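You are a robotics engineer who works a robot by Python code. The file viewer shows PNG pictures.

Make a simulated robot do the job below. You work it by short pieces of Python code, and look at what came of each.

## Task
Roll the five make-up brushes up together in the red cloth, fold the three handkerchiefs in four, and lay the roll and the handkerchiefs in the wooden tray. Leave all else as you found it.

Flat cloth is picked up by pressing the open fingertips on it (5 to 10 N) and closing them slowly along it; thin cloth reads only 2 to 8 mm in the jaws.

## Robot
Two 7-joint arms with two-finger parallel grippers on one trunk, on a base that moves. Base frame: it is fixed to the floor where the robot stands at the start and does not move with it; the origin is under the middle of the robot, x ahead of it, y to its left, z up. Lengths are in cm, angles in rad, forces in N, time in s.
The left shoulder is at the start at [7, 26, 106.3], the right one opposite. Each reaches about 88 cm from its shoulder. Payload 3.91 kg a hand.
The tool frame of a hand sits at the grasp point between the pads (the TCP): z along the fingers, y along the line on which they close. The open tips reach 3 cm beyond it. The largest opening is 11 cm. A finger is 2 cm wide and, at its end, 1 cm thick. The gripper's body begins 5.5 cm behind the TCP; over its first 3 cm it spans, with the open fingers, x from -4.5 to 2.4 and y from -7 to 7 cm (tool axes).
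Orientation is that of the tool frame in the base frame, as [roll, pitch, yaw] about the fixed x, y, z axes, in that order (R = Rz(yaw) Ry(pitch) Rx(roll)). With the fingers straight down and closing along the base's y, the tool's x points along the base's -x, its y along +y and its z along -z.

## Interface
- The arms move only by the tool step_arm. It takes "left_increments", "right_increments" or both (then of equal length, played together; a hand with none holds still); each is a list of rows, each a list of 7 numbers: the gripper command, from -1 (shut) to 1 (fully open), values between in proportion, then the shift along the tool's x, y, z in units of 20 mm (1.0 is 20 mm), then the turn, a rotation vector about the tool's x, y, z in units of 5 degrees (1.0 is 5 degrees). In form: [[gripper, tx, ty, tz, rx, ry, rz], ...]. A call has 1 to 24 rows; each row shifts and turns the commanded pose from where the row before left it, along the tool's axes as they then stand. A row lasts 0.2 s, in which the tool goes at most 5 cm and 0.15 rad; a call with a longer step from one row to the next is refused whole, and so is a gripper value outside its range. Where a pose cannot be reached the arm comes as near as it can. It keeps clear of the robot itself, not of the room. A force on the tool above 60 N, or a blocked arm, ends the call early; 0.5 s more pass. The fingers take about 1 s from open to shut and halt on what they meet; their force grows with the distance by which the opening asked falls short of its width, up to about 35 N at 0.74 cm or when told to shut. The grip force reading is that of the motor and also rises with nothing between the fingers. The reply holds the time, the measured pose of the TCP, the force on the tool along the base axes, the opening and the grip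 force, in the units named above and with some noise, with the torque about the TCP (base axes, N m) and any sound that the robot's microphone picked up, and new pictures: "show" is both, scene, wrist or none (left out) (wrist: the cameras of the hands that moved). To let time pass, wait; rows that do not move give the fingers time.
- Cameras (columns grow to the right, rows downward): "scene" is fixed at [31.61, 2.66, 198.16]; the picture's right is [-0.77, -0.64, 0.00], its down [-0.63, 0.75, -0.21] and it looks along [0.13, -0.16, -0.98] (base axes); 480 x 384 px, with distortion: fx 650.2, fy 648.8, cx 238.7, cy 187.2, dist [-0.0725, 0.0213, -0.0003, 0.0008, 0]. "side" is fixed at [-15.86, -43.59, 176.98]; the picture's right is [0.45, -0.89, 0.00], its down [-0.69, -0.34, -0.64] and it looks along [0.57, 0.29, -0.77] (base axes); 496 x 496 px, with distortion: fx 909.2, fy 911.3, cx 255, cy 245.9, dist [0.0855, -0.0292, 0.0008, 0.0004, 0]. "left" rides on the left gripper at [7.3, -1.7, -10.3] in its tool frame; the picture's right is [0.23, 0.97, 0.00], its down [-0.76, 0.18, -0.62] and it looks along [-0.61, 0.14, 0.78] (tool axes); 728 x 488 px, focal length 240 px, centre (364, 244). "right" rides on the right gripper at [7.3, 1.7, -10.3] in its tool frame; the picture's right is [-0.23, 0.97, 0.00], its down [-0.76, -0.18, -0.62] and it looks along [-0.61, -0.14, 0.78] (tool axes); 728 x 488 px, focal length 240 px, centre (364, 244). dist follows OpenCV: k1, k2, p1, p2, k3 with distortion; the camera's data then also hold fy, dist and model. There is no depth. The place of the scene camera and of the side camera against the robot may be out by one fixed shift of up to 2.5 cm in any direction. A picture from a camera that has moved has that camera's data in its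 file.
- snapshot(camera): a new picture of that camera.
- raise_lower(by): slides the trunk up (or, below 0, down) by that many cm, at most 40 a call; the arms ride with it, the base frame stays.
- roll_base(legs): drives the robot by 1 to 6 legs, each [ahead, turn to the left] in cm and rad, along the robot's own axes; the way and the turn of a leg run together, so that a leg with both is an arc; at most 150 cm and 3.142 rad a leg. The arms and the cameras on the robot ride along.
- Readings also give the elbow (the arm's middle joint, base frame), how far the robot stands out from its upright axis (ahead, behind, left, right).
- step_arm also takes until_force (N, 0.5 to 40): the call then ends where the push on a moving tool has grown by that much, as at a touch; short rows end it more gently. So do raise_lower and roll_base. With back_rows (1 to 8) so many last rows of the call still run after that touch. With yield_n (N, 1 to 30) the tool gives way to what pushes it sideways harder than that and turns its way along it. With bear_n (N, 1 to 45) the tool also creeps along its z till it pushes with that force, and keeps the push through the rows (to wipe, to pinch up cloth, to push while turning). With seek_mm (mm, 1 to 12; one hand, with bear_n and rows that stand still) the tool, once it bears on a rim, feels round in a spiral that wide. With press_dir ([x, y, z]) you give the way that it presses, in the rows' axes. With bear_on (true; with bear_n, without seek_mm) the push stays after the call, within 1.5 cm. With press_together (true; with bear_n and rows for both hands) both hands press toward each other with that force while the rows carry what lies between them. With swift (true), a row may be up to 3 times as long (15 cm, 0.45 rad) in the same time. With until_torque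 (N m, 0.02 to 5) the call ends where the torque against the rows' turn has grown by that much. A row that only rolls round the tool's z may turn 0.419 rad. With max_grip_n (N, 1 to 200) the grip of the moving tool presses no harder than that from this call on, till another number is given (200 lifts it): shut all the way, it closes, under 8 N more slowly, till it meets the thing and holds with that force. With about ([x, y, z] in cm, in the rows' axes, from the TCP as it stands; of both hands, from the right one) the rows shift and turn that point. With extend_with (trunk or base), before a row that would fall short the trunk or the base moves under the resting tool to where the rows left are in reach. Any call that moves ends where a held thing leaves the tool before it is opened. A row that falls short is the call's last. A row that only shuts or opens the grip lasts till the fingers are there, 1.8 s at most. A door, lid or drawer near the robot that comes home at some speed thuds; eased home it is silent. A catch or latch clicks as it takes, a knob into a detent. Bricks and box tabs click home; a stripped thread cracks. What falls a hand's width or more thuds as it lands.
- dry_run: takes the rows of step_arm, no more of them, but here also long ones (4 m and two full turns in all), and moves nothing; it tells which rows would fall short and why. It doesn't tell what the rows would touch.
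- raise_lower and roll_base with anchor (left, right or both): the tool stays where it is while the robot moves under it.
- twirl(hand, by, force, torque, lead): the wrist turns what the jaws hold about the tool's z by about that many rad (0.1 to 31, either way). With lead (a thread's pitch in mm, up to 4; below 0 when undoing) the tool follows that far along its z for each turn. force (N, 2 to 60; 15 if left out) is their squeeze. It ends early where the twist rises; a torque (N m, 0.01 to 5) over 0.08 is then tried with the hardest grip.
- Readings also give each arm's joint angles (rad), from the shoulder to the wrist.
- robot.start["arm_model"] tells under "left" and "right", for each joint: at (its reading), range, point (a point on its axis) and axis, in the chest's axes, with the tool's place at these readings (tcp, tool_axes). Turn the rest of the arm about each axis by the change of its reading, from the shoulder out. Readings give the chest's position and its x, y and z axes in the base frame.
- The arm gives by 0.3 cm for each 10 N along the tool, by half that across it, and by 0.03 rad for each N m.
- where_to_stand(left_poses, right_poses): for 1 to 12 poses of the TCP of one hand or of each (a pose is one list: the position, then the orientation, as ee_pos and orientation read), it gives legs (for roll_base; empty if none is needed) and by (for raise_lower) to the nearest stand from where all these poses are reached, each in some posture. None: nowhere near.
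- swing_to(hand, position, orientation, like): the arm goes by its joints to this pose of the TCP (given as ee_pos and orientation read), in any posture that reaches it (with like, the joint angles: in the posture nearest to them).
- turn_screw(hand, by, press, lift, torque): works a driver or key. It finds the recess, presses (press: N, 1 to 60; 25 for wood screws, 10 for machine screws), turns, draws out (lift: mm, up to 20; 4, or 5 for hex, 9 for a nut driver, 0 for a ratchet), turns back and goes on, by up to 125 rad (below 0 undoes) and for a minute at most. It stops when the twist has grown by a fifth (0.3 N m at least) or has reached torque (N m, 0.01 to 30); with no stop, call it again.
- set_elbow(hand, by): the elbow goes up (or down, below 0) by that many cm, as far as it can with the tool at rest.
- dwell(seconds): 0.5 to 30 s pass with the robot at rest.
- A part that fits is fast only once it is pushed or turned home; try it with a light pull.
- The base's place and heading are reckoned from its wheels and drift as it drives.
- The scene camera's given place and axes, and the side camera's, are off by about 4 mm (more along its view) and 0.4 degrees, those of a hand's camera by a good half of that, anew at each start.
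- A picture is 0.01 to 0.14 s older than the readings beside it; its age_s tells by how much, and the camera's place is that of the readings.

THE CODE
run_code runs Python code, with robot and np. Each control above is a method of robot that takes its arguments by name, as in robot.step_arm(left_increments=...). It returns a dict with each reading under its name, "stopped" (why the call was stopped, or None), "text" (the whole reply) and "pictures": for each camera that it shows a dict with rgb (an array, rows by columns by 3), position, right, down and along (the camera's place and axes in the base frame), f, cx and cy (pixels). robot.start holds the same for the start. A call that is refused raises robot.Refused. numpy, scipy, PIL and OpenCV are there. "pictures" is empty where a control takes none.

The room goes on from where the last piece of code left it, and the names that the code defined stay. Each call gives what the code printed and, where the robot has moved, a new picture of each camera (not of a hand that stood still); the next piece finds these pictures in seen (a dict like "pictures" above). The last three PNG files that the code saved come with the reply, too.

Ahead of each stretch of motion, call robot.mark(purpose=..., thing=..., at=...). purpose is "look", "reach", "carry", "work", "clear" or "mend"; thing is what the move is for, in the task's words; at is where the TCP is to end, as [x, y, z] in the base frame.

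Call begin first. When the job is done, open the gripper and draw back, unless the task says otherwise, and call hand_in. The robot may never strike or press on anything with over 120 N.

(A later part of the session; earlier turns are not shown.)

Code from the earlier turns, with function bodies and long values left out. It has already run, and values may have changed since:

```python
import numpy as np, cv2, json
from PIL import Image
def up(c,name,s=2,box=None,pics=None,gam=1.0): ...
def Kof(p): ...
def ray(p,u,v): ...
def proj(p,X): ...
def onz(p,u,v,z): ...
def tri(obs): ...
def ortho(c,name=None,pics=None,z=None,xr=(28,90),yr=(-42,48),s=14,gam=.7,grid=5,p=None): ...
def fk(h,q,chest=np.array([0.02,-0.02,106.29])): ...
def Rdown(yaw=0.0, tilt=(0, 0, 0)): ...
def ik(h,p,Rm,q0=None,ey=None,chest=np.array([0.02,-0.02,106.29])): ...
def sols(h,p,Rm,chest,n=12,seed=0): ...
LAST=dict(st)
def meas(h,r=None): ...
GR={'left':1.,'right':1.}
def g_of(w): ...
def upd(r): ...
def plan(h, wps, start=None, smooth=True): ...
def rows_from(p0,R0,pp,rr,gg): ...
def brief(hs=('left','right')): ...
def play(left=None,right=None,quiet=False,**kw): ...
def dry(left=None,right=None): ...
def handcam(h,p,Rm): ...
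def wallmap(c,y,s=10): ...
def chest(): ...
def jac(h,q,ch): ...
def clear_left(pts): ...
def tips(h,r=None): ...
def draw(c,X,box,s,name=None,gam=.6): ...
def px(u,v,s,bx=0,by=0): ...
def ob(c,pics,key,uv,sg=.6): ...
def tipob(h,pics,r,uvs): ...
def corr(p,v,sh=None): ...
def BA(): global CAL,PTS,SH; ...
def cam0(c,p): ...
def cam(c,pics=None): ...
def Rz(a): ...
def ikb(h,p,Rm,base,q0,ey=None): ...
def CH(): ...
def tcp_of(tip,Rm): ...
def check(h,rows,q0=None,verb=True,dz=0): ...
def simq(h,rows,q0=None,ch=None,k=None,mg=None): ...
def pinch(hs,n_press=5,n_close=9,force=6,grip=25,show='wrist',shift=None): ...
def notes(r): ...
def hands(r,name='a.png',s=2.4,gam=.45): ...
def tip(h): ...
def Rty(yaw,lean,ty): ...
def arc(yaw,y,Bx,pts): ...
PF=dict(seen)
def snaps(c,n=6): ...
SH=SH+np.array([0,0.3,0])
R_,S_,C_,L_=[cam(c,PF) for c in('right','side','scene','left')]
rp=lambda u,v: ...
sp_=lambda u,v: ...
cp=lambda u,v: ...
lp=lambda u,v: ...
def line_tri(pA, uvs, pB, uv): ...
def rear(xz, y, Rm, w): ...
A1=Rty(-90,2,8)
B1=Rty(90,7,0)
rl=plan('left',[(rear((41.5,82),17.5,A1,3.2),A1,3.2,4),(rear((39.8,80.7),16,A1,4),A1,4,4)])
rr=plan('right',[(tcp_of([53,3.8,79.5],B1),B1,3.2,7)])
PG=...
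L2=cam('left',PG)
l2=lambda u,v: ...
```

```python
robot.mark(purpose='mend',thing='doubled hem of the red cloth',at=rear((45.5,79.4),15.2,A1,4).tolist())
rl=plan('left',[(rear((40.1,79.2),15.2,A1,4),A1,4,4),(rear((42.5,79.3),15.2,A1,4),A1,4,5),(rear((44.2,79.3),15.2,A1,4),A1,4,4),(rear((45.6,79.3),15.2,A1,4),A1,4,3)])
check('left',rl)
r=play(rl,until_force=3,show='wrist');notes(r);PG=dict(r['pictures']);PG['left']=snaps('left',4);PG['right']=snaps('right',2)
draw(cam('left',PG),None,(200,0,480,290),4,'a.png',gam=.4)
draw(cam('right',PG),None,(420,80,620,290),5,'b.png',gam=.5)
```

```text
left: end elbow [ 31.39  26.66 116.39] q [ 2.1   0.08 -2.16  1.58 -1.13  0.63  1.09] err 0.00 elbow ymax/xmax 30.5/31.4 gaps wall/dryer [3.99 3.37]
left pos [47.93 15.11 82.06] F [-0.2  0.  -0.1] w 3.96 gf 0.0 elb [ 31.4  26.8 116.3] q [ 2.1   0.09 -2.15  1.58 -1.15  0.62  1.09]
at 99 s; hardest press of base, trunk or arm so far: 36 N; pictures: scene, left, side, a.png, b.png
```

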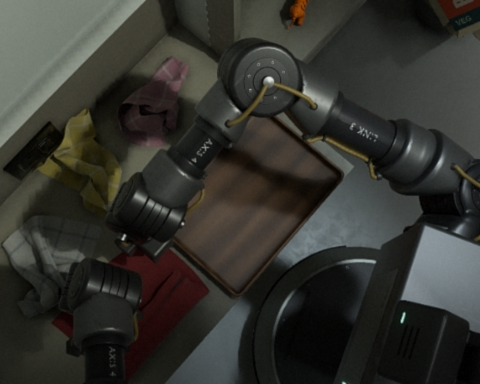

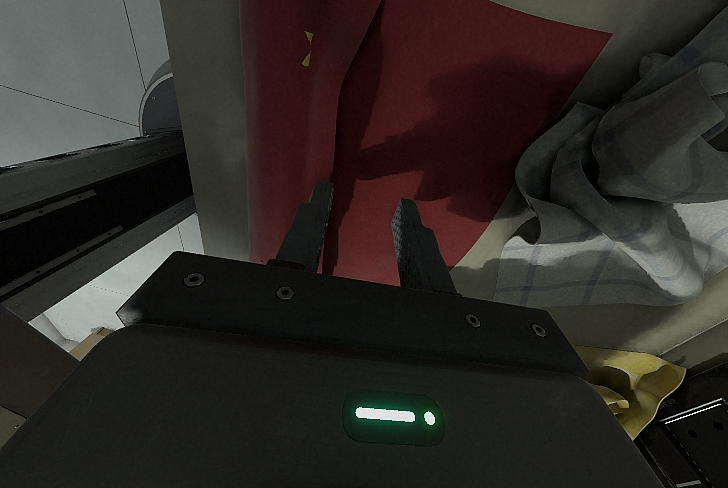

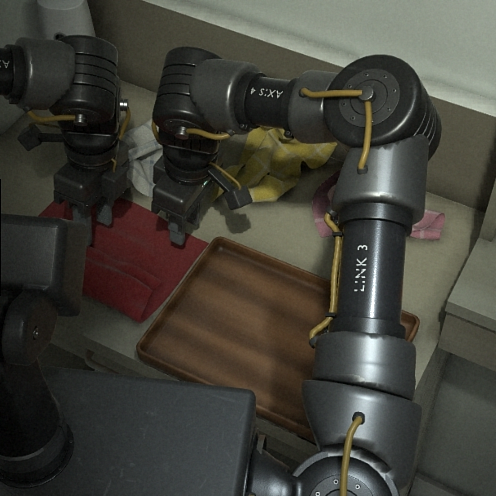

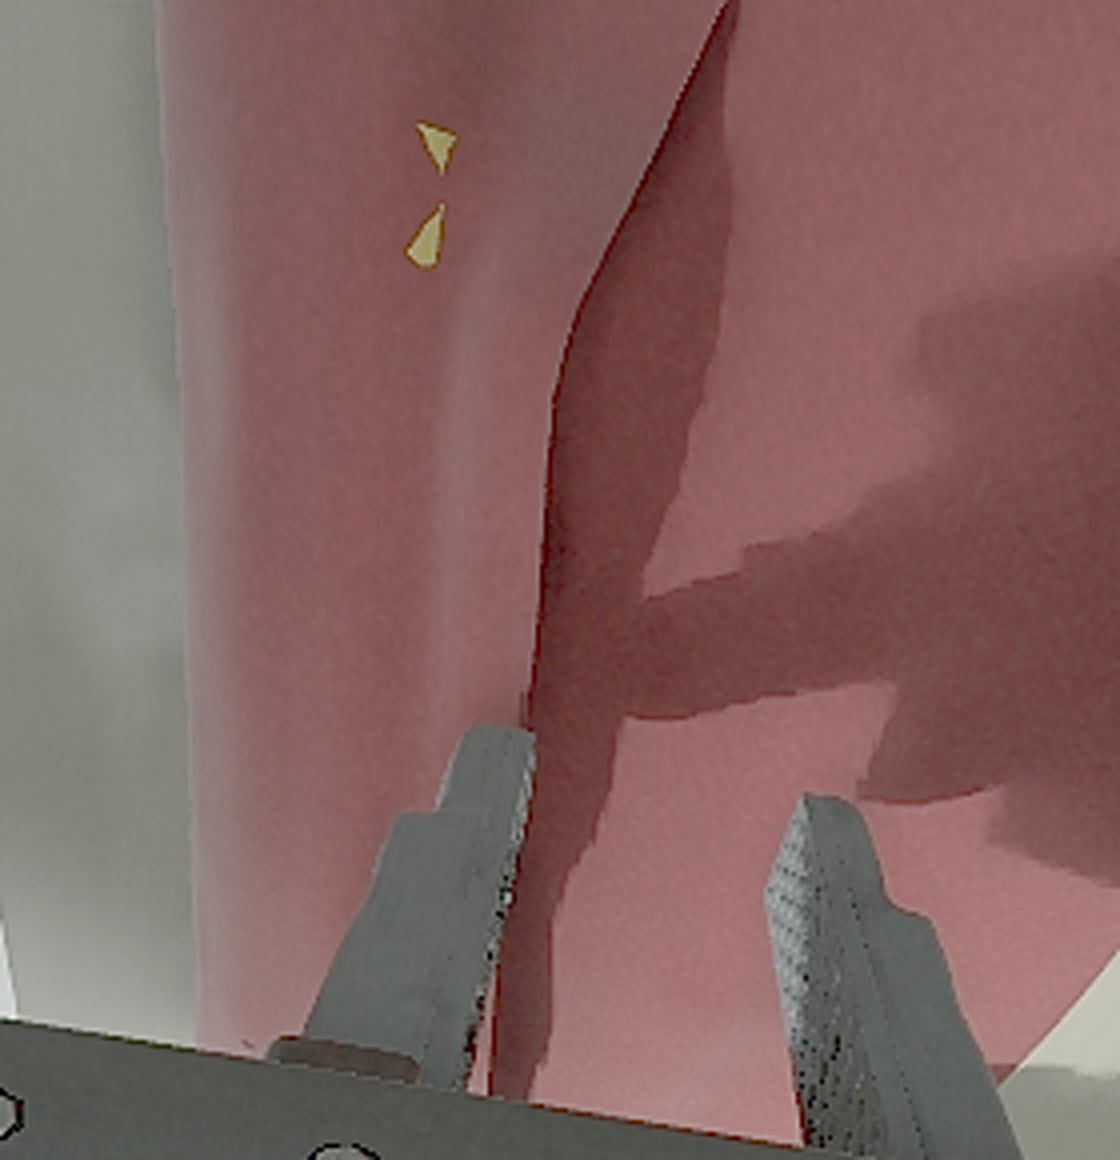

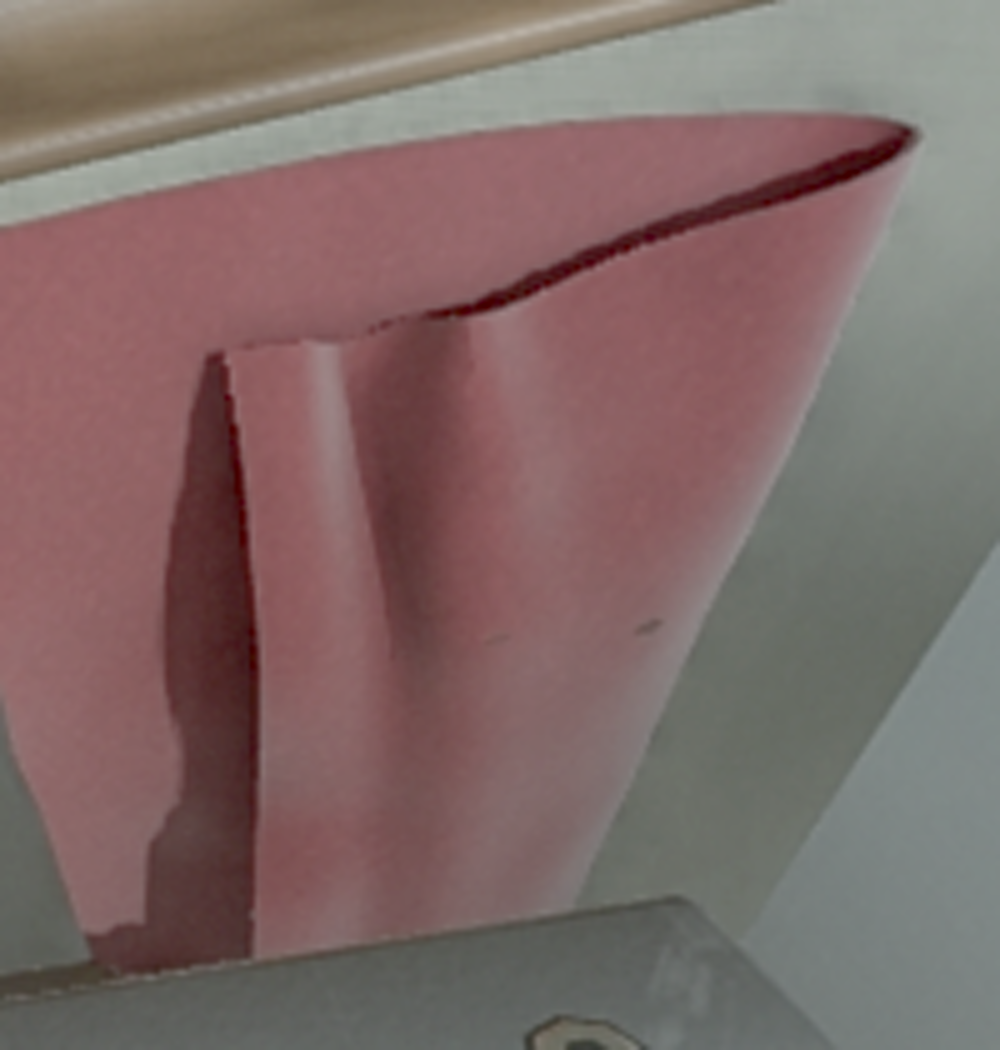

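```python
PG['side']=snaps('side',6);PG['scene']=snaps('scene',6)
def enh(im):
    g=im.astype(float);m=cv2.GaussianBlur(g,(0,0),25);return np.clip(m+2.2*(g-m),0,255).astype(np.uint8)
a=enh(draw(cam('side',PG),None,(70,230,190,340),7,gam=.5));b=enh(draw(cam('scene',PG),None,(100,260,220,370),7,gam=.45))
Image.fromarray(np.hstack([a,b])).save('c.png')
L3,R3=cam('left',PG),cam('right',PG);l3=lambda u,v:px(u,v,4,200,0);r3=lambda u,v:px(u,v,5,420,80)
print(L3['position'],R3['position'])
for z in(77,78,79):
    print(z,'L',[onz(L3,*l3(*a),z)[:2] for a in((725,5),(580,305),(530,700),(492,1090))],'R',[onz(R3,*r3(*a),z)[:2] for a in((228,355),(258,700),(252,950))])
print('yellow poke',[onz(L3,*l3(425,255),z) for z in(78.5,79)])
print('back silhouette',[onz(L3,*l3(*a),77.2) for a in((160,5),(185,600),(200,1000))])
```

```text
[47.72 21.97 92.77] [51.   -4.75 91.4 ]
77 L [array([45.91, 24.61]), array([44.76, 21.36]), array([44.95, 15.73]), array([45.51,  6.61])] R [array([45.99,  3.22]), array([45.16,  9.19]), array([44.74, 15.89])]
78 L [array([46.02, 24.44]), array([44.95, 21.4 ]), array([45.13, 16.12]), array([45.65,  7.58])] R [array([46.34,  2.66]), array([45.56,  8.22]), array([45.18, 14.46])]
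79 L [array([46.14, 24.27]), array([45.14, 21.44]), array([45.3 , 16.52]), array([45.79,  8.56])] R [array([46.68,  2.11]), array([45.97,  7.25]), array([45.61, 13.03])]
yellow poke [array([43.07, 21.47, 78.5 ]), array([43.23, 21.48, 79.  ])]
back silhouette [array([39.15, 23.12, 77.2 ]), array([39.06, 15.88, 77.2 ]), array([38.92,  7.19, 77.2 ])]
at 99 s; hardest press of base, trunk or arm so far: 36 N; pictures: c.png
```

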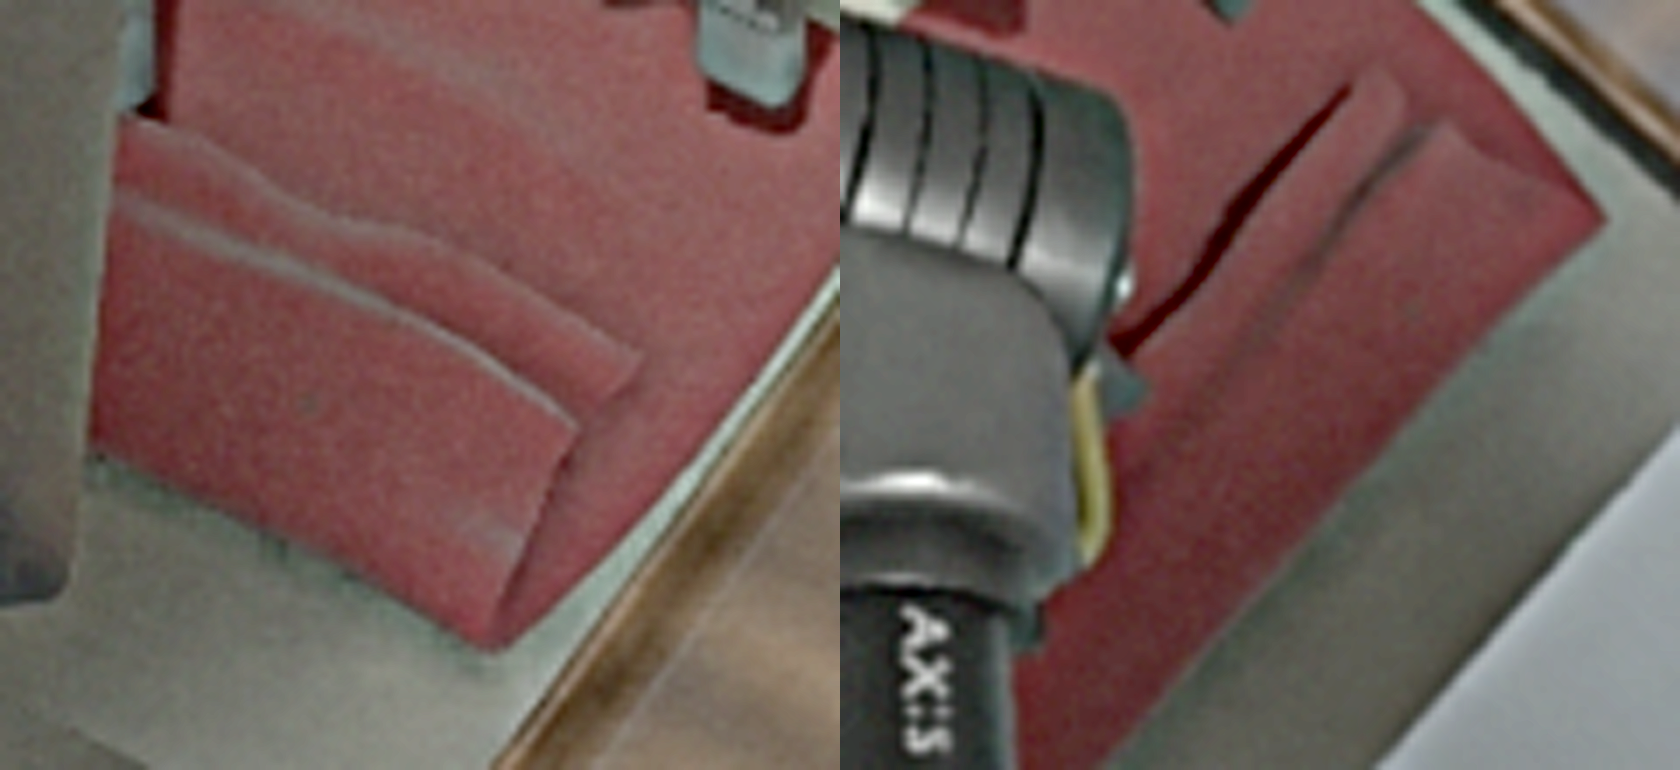

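```python
AL=Rdown(-90,(5,0,0));AR=Rdown(90,(6,0,0))
robot.mark(purpose='reach',thing='far edge of the red cloth',at=[53.5,5.7,79.3])
rl=plan('left',[(tcp_of([52.6,20.3,77.6],AL),AL,3.15,5),(tcp_of([54.9,21,76.85],AL),AL,3.15,4)])
rr=plan('right',[(tcp_of([53.5,6,76.85],AR),AR,None,8)])
check('left',rl);check('right',rr)
if 'every row' in dry(rl,rr):
    r=play(rl,rr,show='wrist');notes(r);hands(r)
    a=ortho('right',None,r['pictures'],z=76.25,xr=(44,62),yr=(-1,12),s=40,grid=1,gam=.5)
    b=ortho('left',None,r['pictures'],z=76.25,xr=(44,62),yr=(15,29),s=40,grid=1,gam=.5)
    Image.fromarray(np.hstack([b,a])).save('b.png');print(tip('left'),tip('right'))
```

```text
left: end elbow [ 32.84  27.16 113.09] q [ 2.01  0.08 -2.22  1.33 -1.15  0.51  0.88] err 0.00 elbow ymax/xmax 28.1/32.8 gaps wall/dryer [6.4  0.93]
right: end elbow [ 49.54 -20.36 112.24] q [ 1.97  0.02 -1.99  1.5  -1.08  0.4   1.85] err 0.00 elbow ymax/xmax -20.4/49.8
dry: every row is in reach
left pos [54.89 20.67 79.78] F [0.1 0.2 0.4] w 3.07 gf 0.1 elb [ 32.8  27.  113.3] q [ 2.01  0.08 -2.24  1.34 -1.13  0.52  0.89]
right pos [53.5   5.7  79.76] F [ 0.1 -0.4 -0.5] w 3.07 gf 0.1 elb [ 49.6 -20.4 112.2] q [ 1.97  0.02 -1.98  1.5  -1.08  0.39  1.86]
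[54.89 20.92 76.79] [53.52  6.02 76.78]
at 102 s; hardest press of base, trunk or arm so far: 36 N; pictures: scene, right, left, side, a.png, b.png
```

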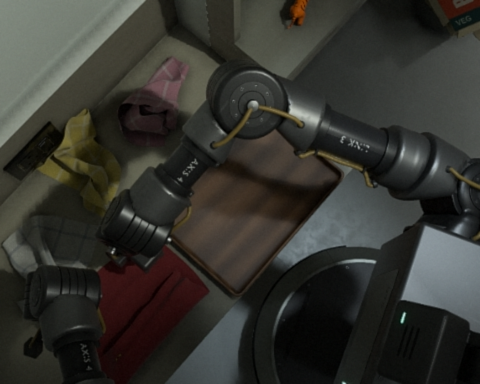

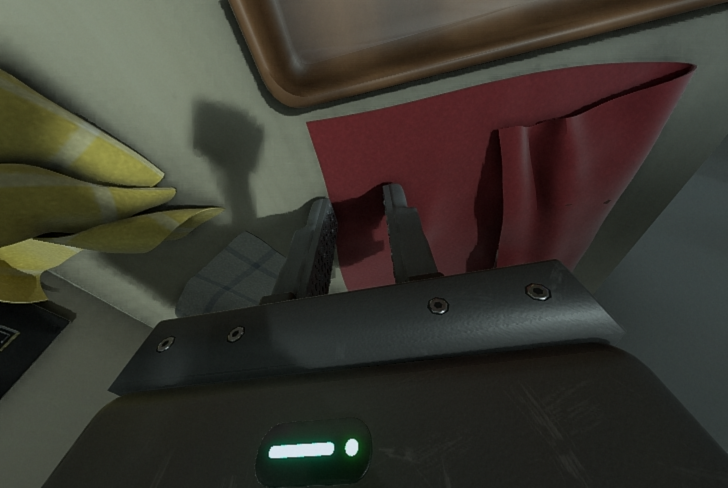

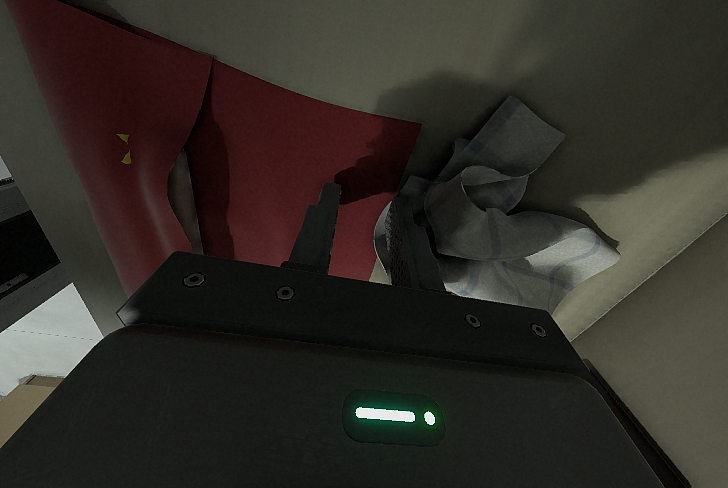

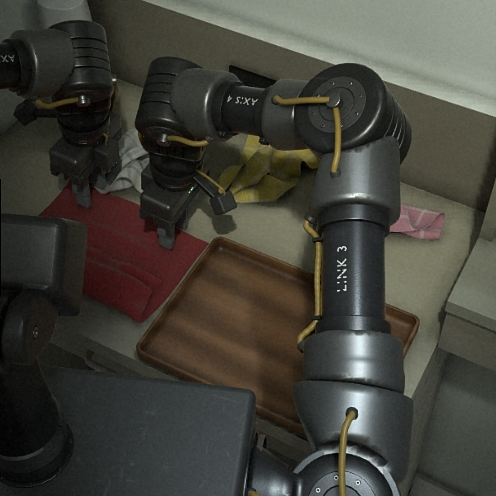

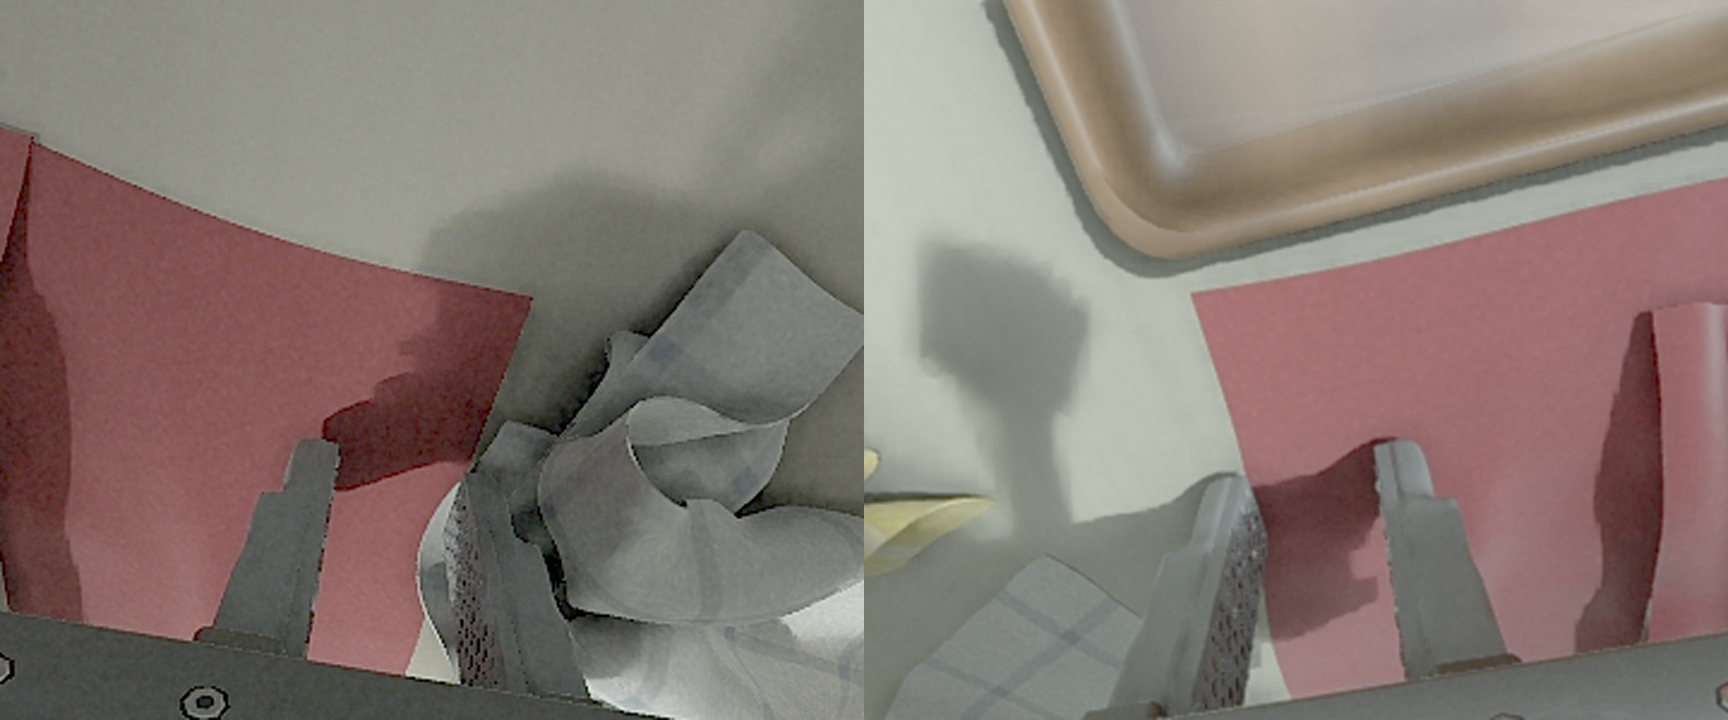

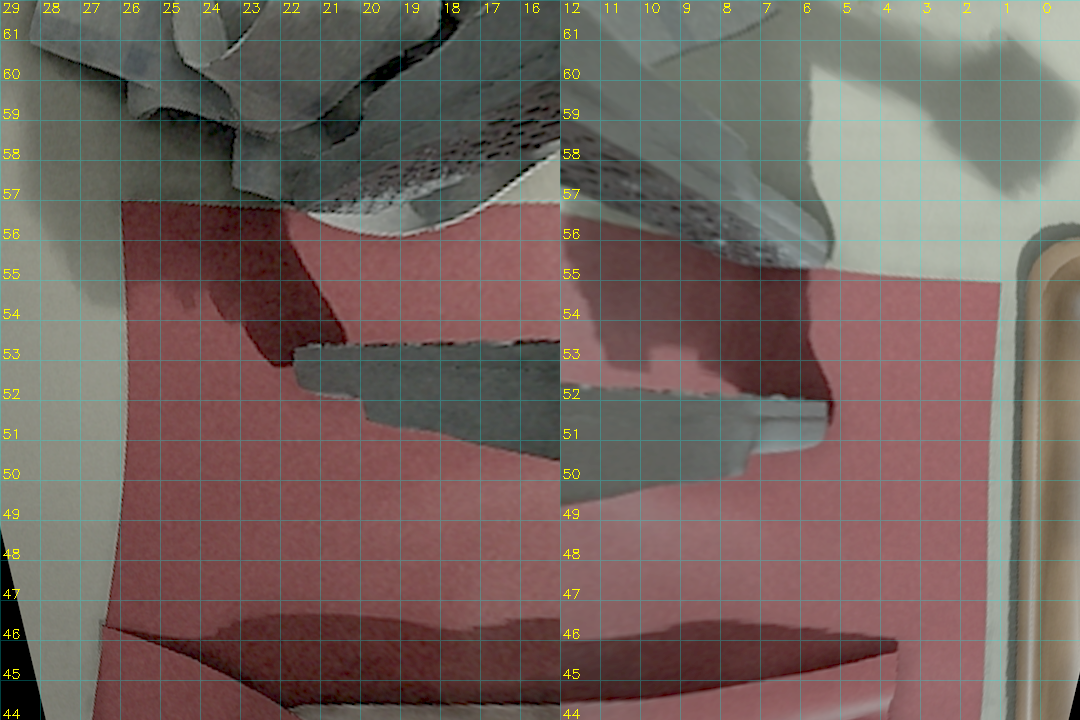

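```python
BOX=[([42,37,110],[60,42,132]),([42,29.5,117],[63,42,129]),([51,31,105],[58,42,120]),([47,34,89],[57,42,110])]
def clear_left(pts):
    S=np.vstack([np.linspace(pts[2],pts[3],8),np.linspace(pts[3],pts[4],6),pts[5:]])
    rad=np.r_[5,5,5,5,5,5.5,6.3,6.3,6.3,6,5,5,6,6,5.5,5]
    wall=(41.2-S[:,1]-rad).min()
    d=min((np.linalg.norm(np.maximum(0,np.maximum(np.array(lo)-S,S-np.array(hi))),axis=1)-rad).min() for lo,hi in BOX)
    return wall,d
AL=Rdown(-90,(6,0,0))
rl=plan('left',[(tcp_of([54.3,22,76.9],AL),AL,None,2),(tcp_of([54.58,23.1,76.75],AL),AL,None,2)])
check('left',rl)
r=play(rl,show='wrist');draw(cam('left',r['pictures']),None,(300,100,500,290),5,'b.png',gam=.4)
```

```text
left: end elbow [ 32.47  28.41 112.86] q [ 2.    0.11 -2.22  1.34 -1.18  0.48  0.84] err 0.00 elbow ymax/xmax 28.4/32.7 gaps wall/dryer [6.49 2.62]
left pos [54.64 22.78 79.69] F [0.1 0.2 0.3] w 3.07 gf 0.1 elb [ 32.5  27.9 113.3] q [ 2.02  0.1  -2.26  1.34 -1.13  0.51  0.86]
at 103 s; hardest press of base, trunk or arm so far: 36 N; pictures: scene, left, side, b.png
```

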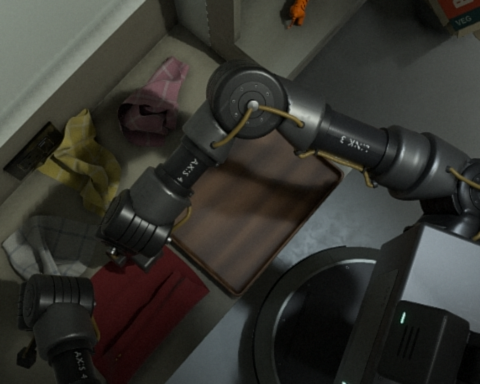

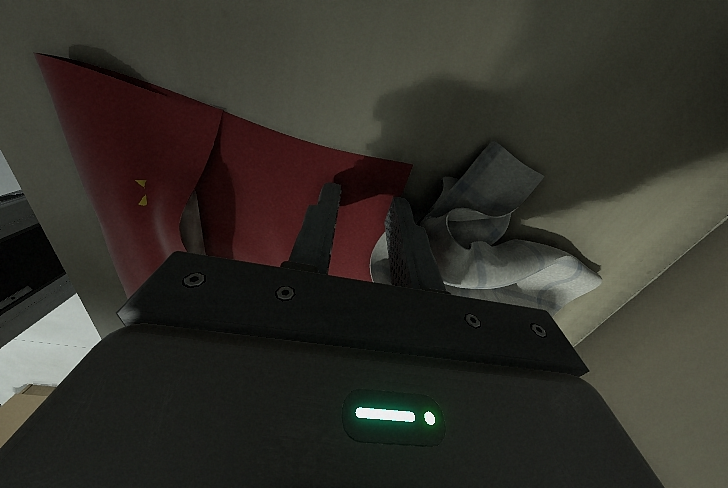

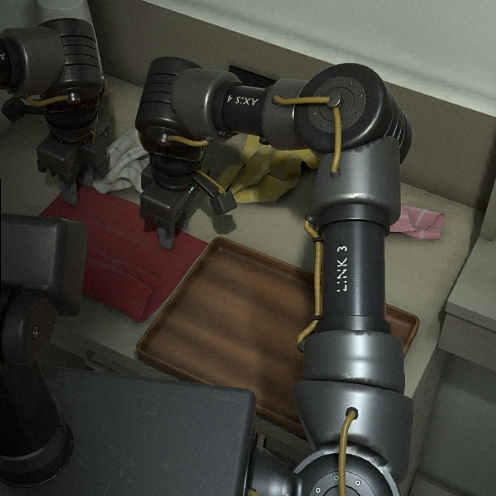

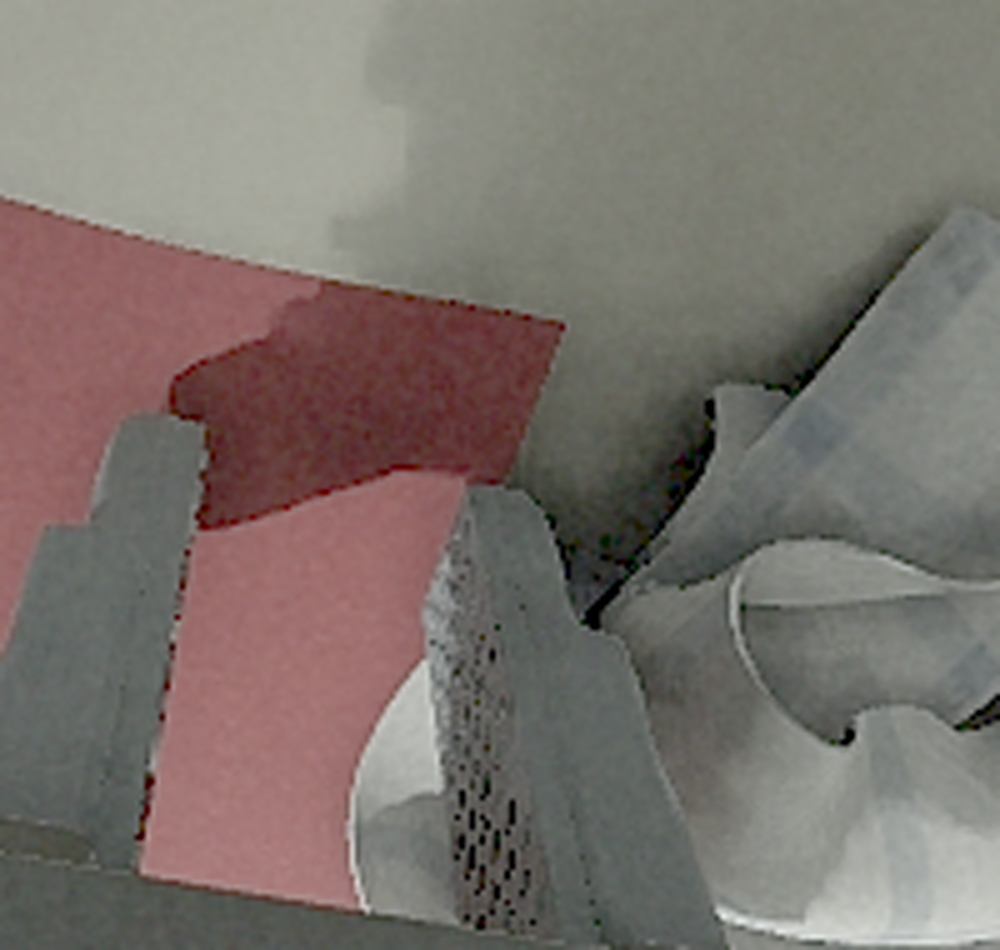

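```python
def pinch(hs,n_press=4,n_close=7,force=6,grip=25,show='wrist',shift=None):
    a={}
    for h in hs:
        g0=GR[h];rows=[[g0,0,0,0,0,0,0] for _ in range(n_press)]
        s=(shift or {}).get(h,0.)
        rows+=[[float(g0+(-1-g0)*(i+1)/n_close),0,s/2/n_close,0,0,0,0] for i in range(n_close)]+[[-1,0,0,0,0,0,0]]*2
        a[h]=rows
    r=play(a.get('left'),a.get('right'),bear_n=force,max_grip_n=grip,show=show,quiet=True)
    if any(LAST[h+'_finger_force']<8 for h in hs):
        b={h:[[-1,0,0,0,0,0,0] for _ in range(2)] for h in hs}
        r=play(b.get('left'),b.get('right'),max_grip_n=grip,show=show,quiet=True)
    brief(hs);return r
robot.mark(purpose='work',thing='red cloth (pinch the far edge)',at=[53.5,5.7,79.25])
r=pinch(('left','right'));notes(r);hands(r);print(tip('left'),tip('right'))
a=ortho('right',None,r['pictures'],z=77.5,xr=(36,62),yr=(-1,14),s=30,grid=1,gam=.5)
b=ortho('left',None,r['pictures'],z=77.5,xr=(36,62),yr=(14,30),s=30,grid=1,gam=.5)
Image.fromarray(np.hstack([b,a])).save('b.png')
```

```text
left pos [54.52 22.79 79.2 ] F [-0.7 -0.5  4.5] w 0.17 gf 20.7 elb [ 32.5  28.2 113. ] q [ 2.    0.11 -2.25  1.35 -1.13  0.49  0.87]
right pos [53.44  5.78 79.17] F [ 0.5 -0.6  7.9] w 0.17 gf 21.6 elb [ 49.7 -20.2 111.7] q [ 1.95  0.01 -1.98  1.5  -1.09  0.37  1.86]
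[54.53 23.1  76.22] [53.47  6.1  76.19]
at 108 s; hardest press of base, trunk or arm so far: 36 N; pictures: scene, right, left, side, a.png, b.png
```

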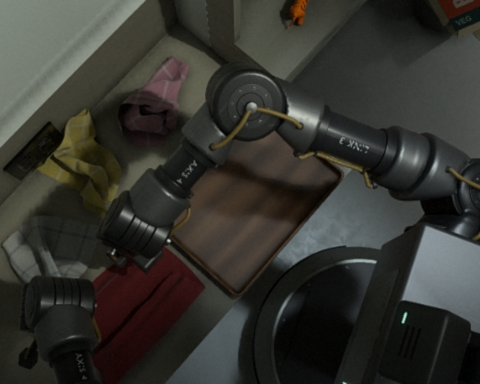

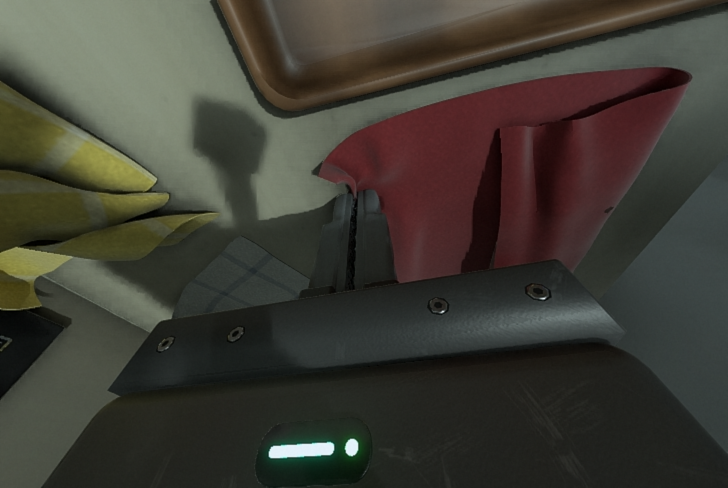

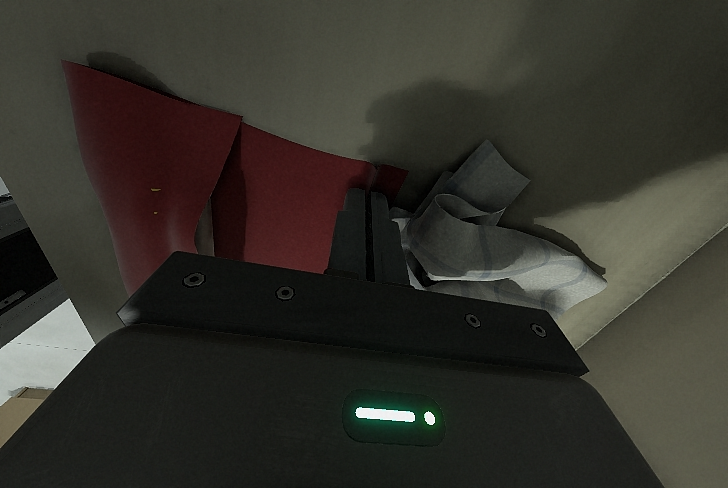

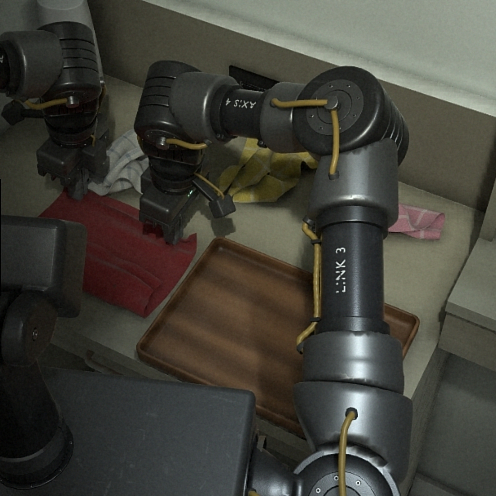

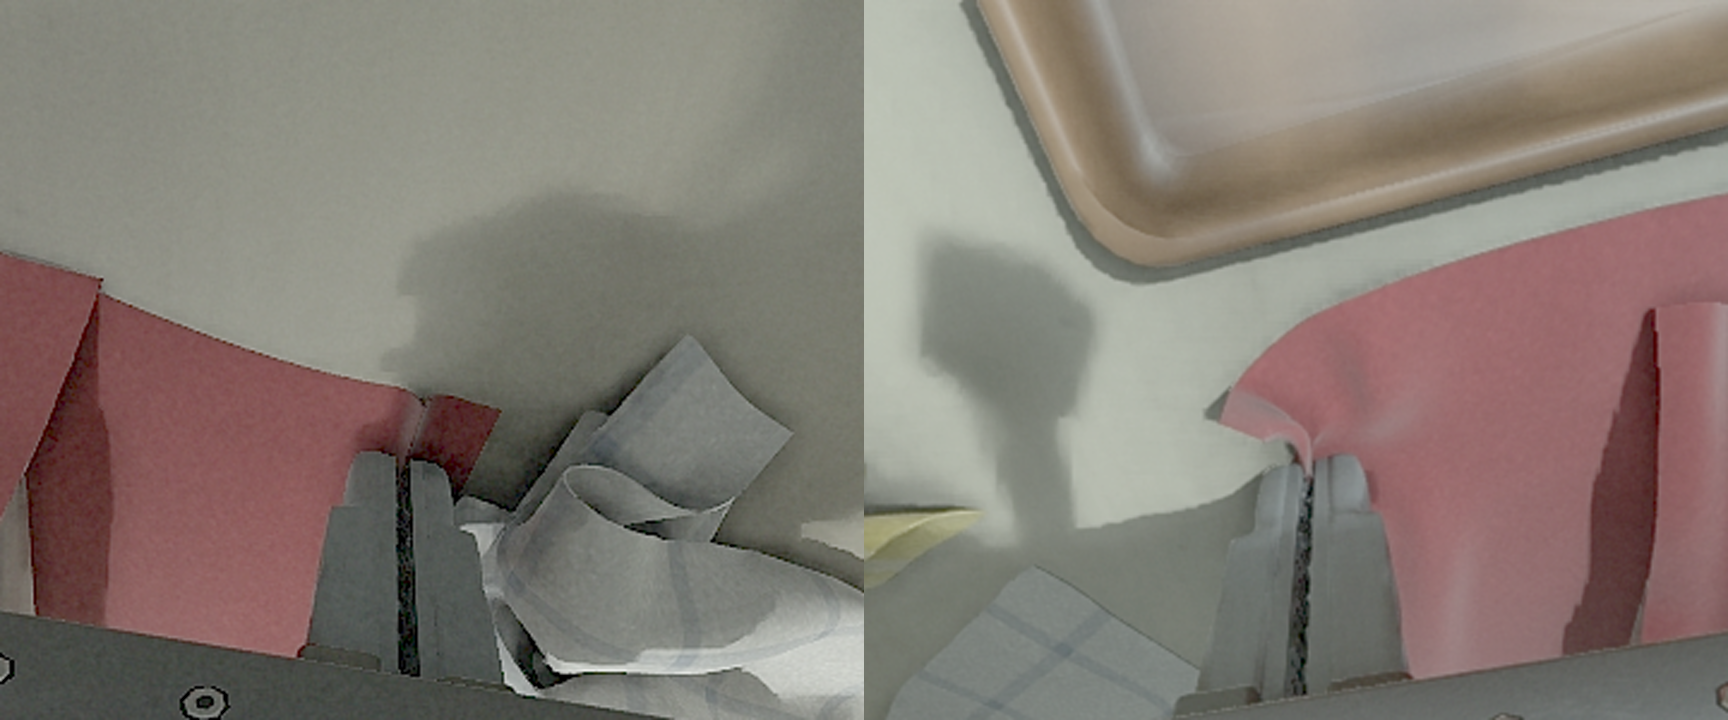

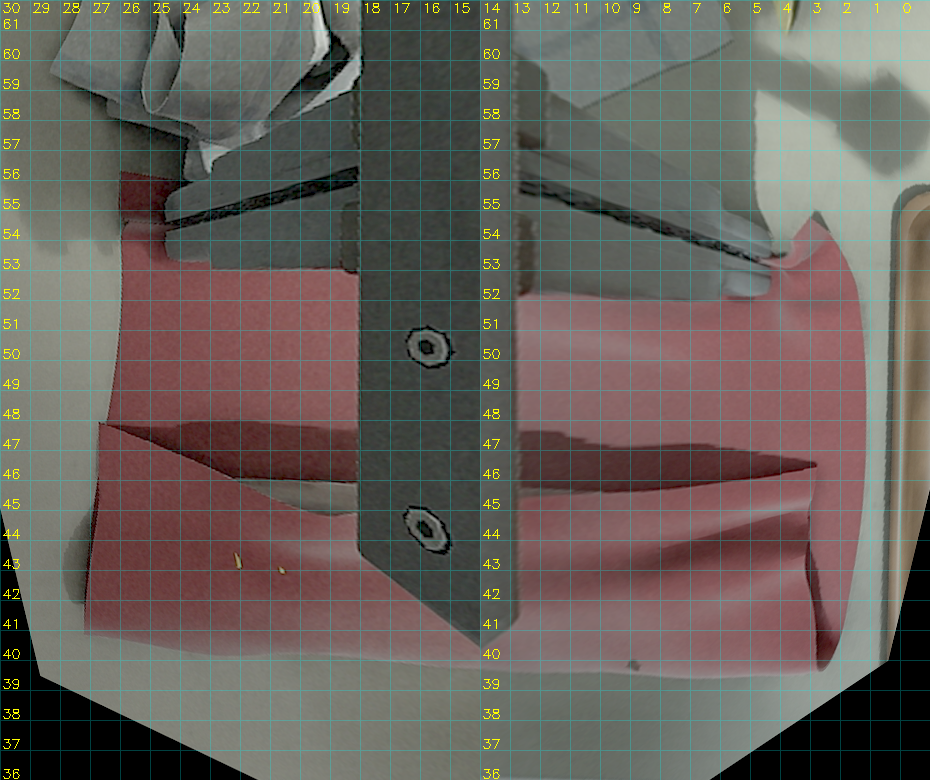

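```python
tl,tr=tip('left'),tip('right')
robot.mark(purpose='work',thing='red cloth (wrap the far half round the brushes)',at=[39.8,5.6,82.4])
rl=plan('left',arc(-90,tl[1],45.2,[(8.9,1.3,7,0,2),(6.6,5.0,10,0,3),(1.5,7.4,14,0,4)]))
rr=plan('right',arc(90,tr[1]+.1,44.5,[(8.6,1.3,6,0,2),(6.3,4.8,7,0,3),(1.4,7.1,8,0,4)]))
check('left',rl);check('right',rr)
if 'every row' in dry(rl,rr):
    r=play(rl,rr,show='wrist');notes(r);hands(r)
```

```text
left: end elbow [ 27.72  29.1  120.24] q [ 2.22  0.17 -2.18  1.73 -1.25  0.46  1.06] err 0.00 elbow ymax/xmax 29.3/32.3 gaps wall/dryer [5.56 2.44]
right: end elbow [ 47.86 -21.83 116.66] q [ 2.08  0.04 -1.81  1.73 -1.14  0.4   2.09] err 0.00 elbow ymax/xmax -20.2/49.5
dry: every row is in reach
left pos [46.86 22.46 86.34] F [0.2 0.  0. ] w 0.17 gf 21.0 elb [ 28.1  29.5 119.7] q [ 2.2   0.18 -2.15  1.72 -1.28  0.45  1.04]
right pos [46.02  5.8  85.94] F [ 0.2 -0.1 -0.2] w 0.17 gf 21.3 elb [ 48.  -21.6 116.4] q [ 2.08  0.04 -1.81  1.72 -1.14  0.41  2.08]
at 110 s; hardest press of base, trunk or arm so far: 36 N; pictures: scene, right, left, side, a.png
```

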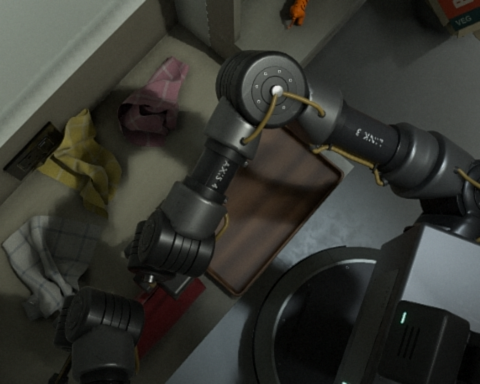

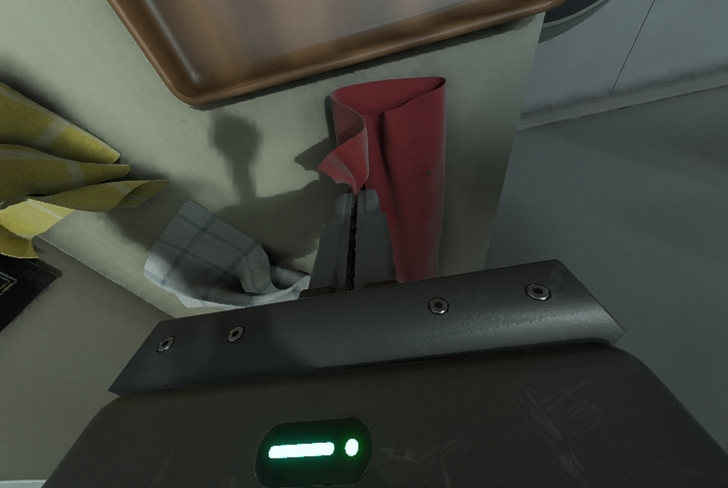

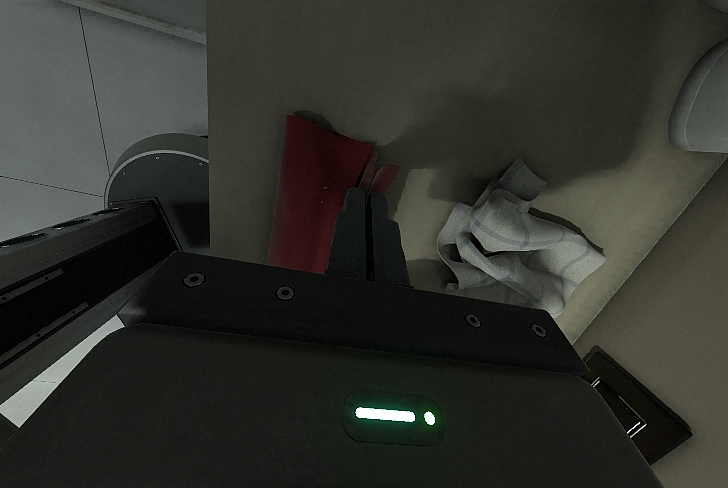

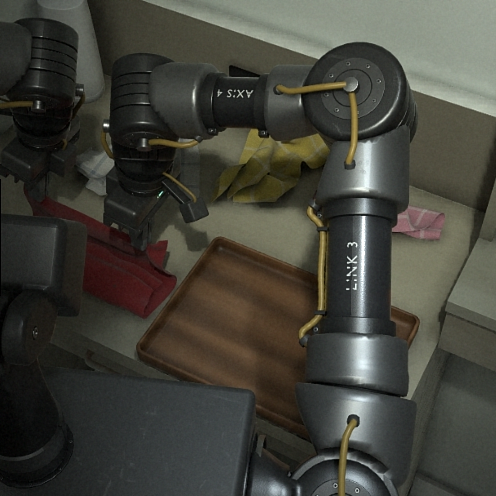

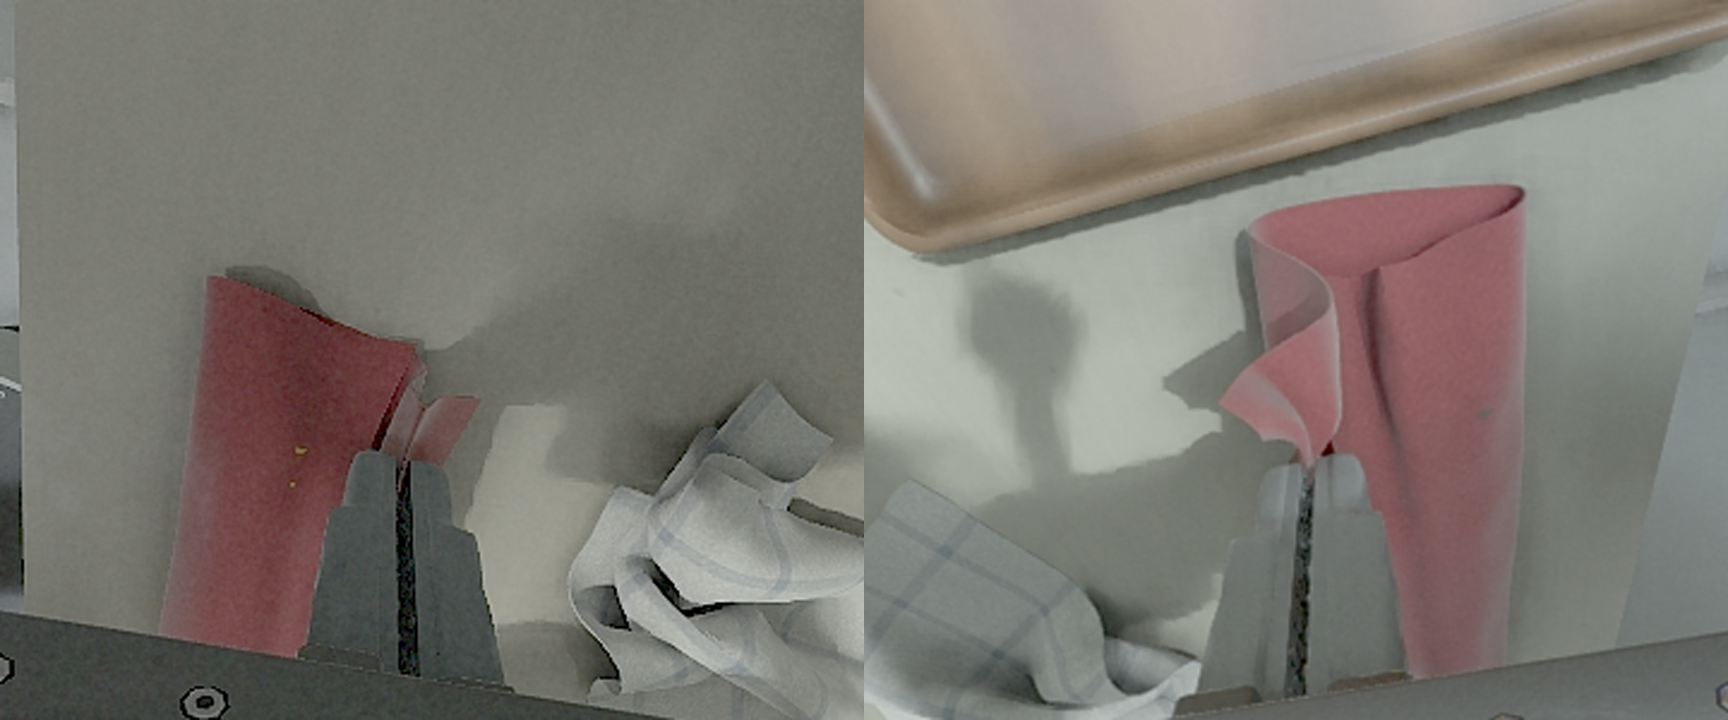

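```python
rl=plan('left',arc(-90,tl[1]-.2,45.2,[(-3.0,6.0,17,0,4),(-5.0,3.5,19,0,4)]))
rr=plan('right',arc(90,tr[1],44.5,[(-2.9,5.8,9,0,4),(-4.8,3.4,10,0,4)]))
check('left',rl);check('right',rr)
if 'every row' in dry(rl,rr):
    r=play(rl,rr,show='wrist');notes(r);hands(r)
```

```text
left: end elbow [ 27.66  29.51 120.2 ] q [ 2.22  0.18 -2.19  2.05 -1.22  0.32  1.34] err 0.00 elbow ymax/xmax 29.7/27.9 gaps wall/dryer [5.17 5.06]
right: end elbow [ 48.46 -20.39 114.69] q [ 2.02  0.01 -1.76  1.95 -1.1   0.23  2.32] err 0.00 elbow ymax/xmax -20.4/48.5
dry: every row is in reach
left pos [40.11 21.89 82.56] F [ 0.1  0.4 -0.3] w 0.17 gf 21.5 elb [ 28.   30.3 119.1] q [ 2.19  0.2  -2.13  2.05 -1.29  0.29  1.34]
right pos [39.69  5.5  82.66] F [ 0.5 -0.1 -0.5] w 0.17 gf 21.7 elb [ 48.7 -20.6 114.4] q [ 2.01  0.02 -1.74  1.96 -1.11  0.22  2.33]
at 112 s; hardest press of base, trunk or arm so far: 36 N; pictures: scene, right, left, side, a.png
```

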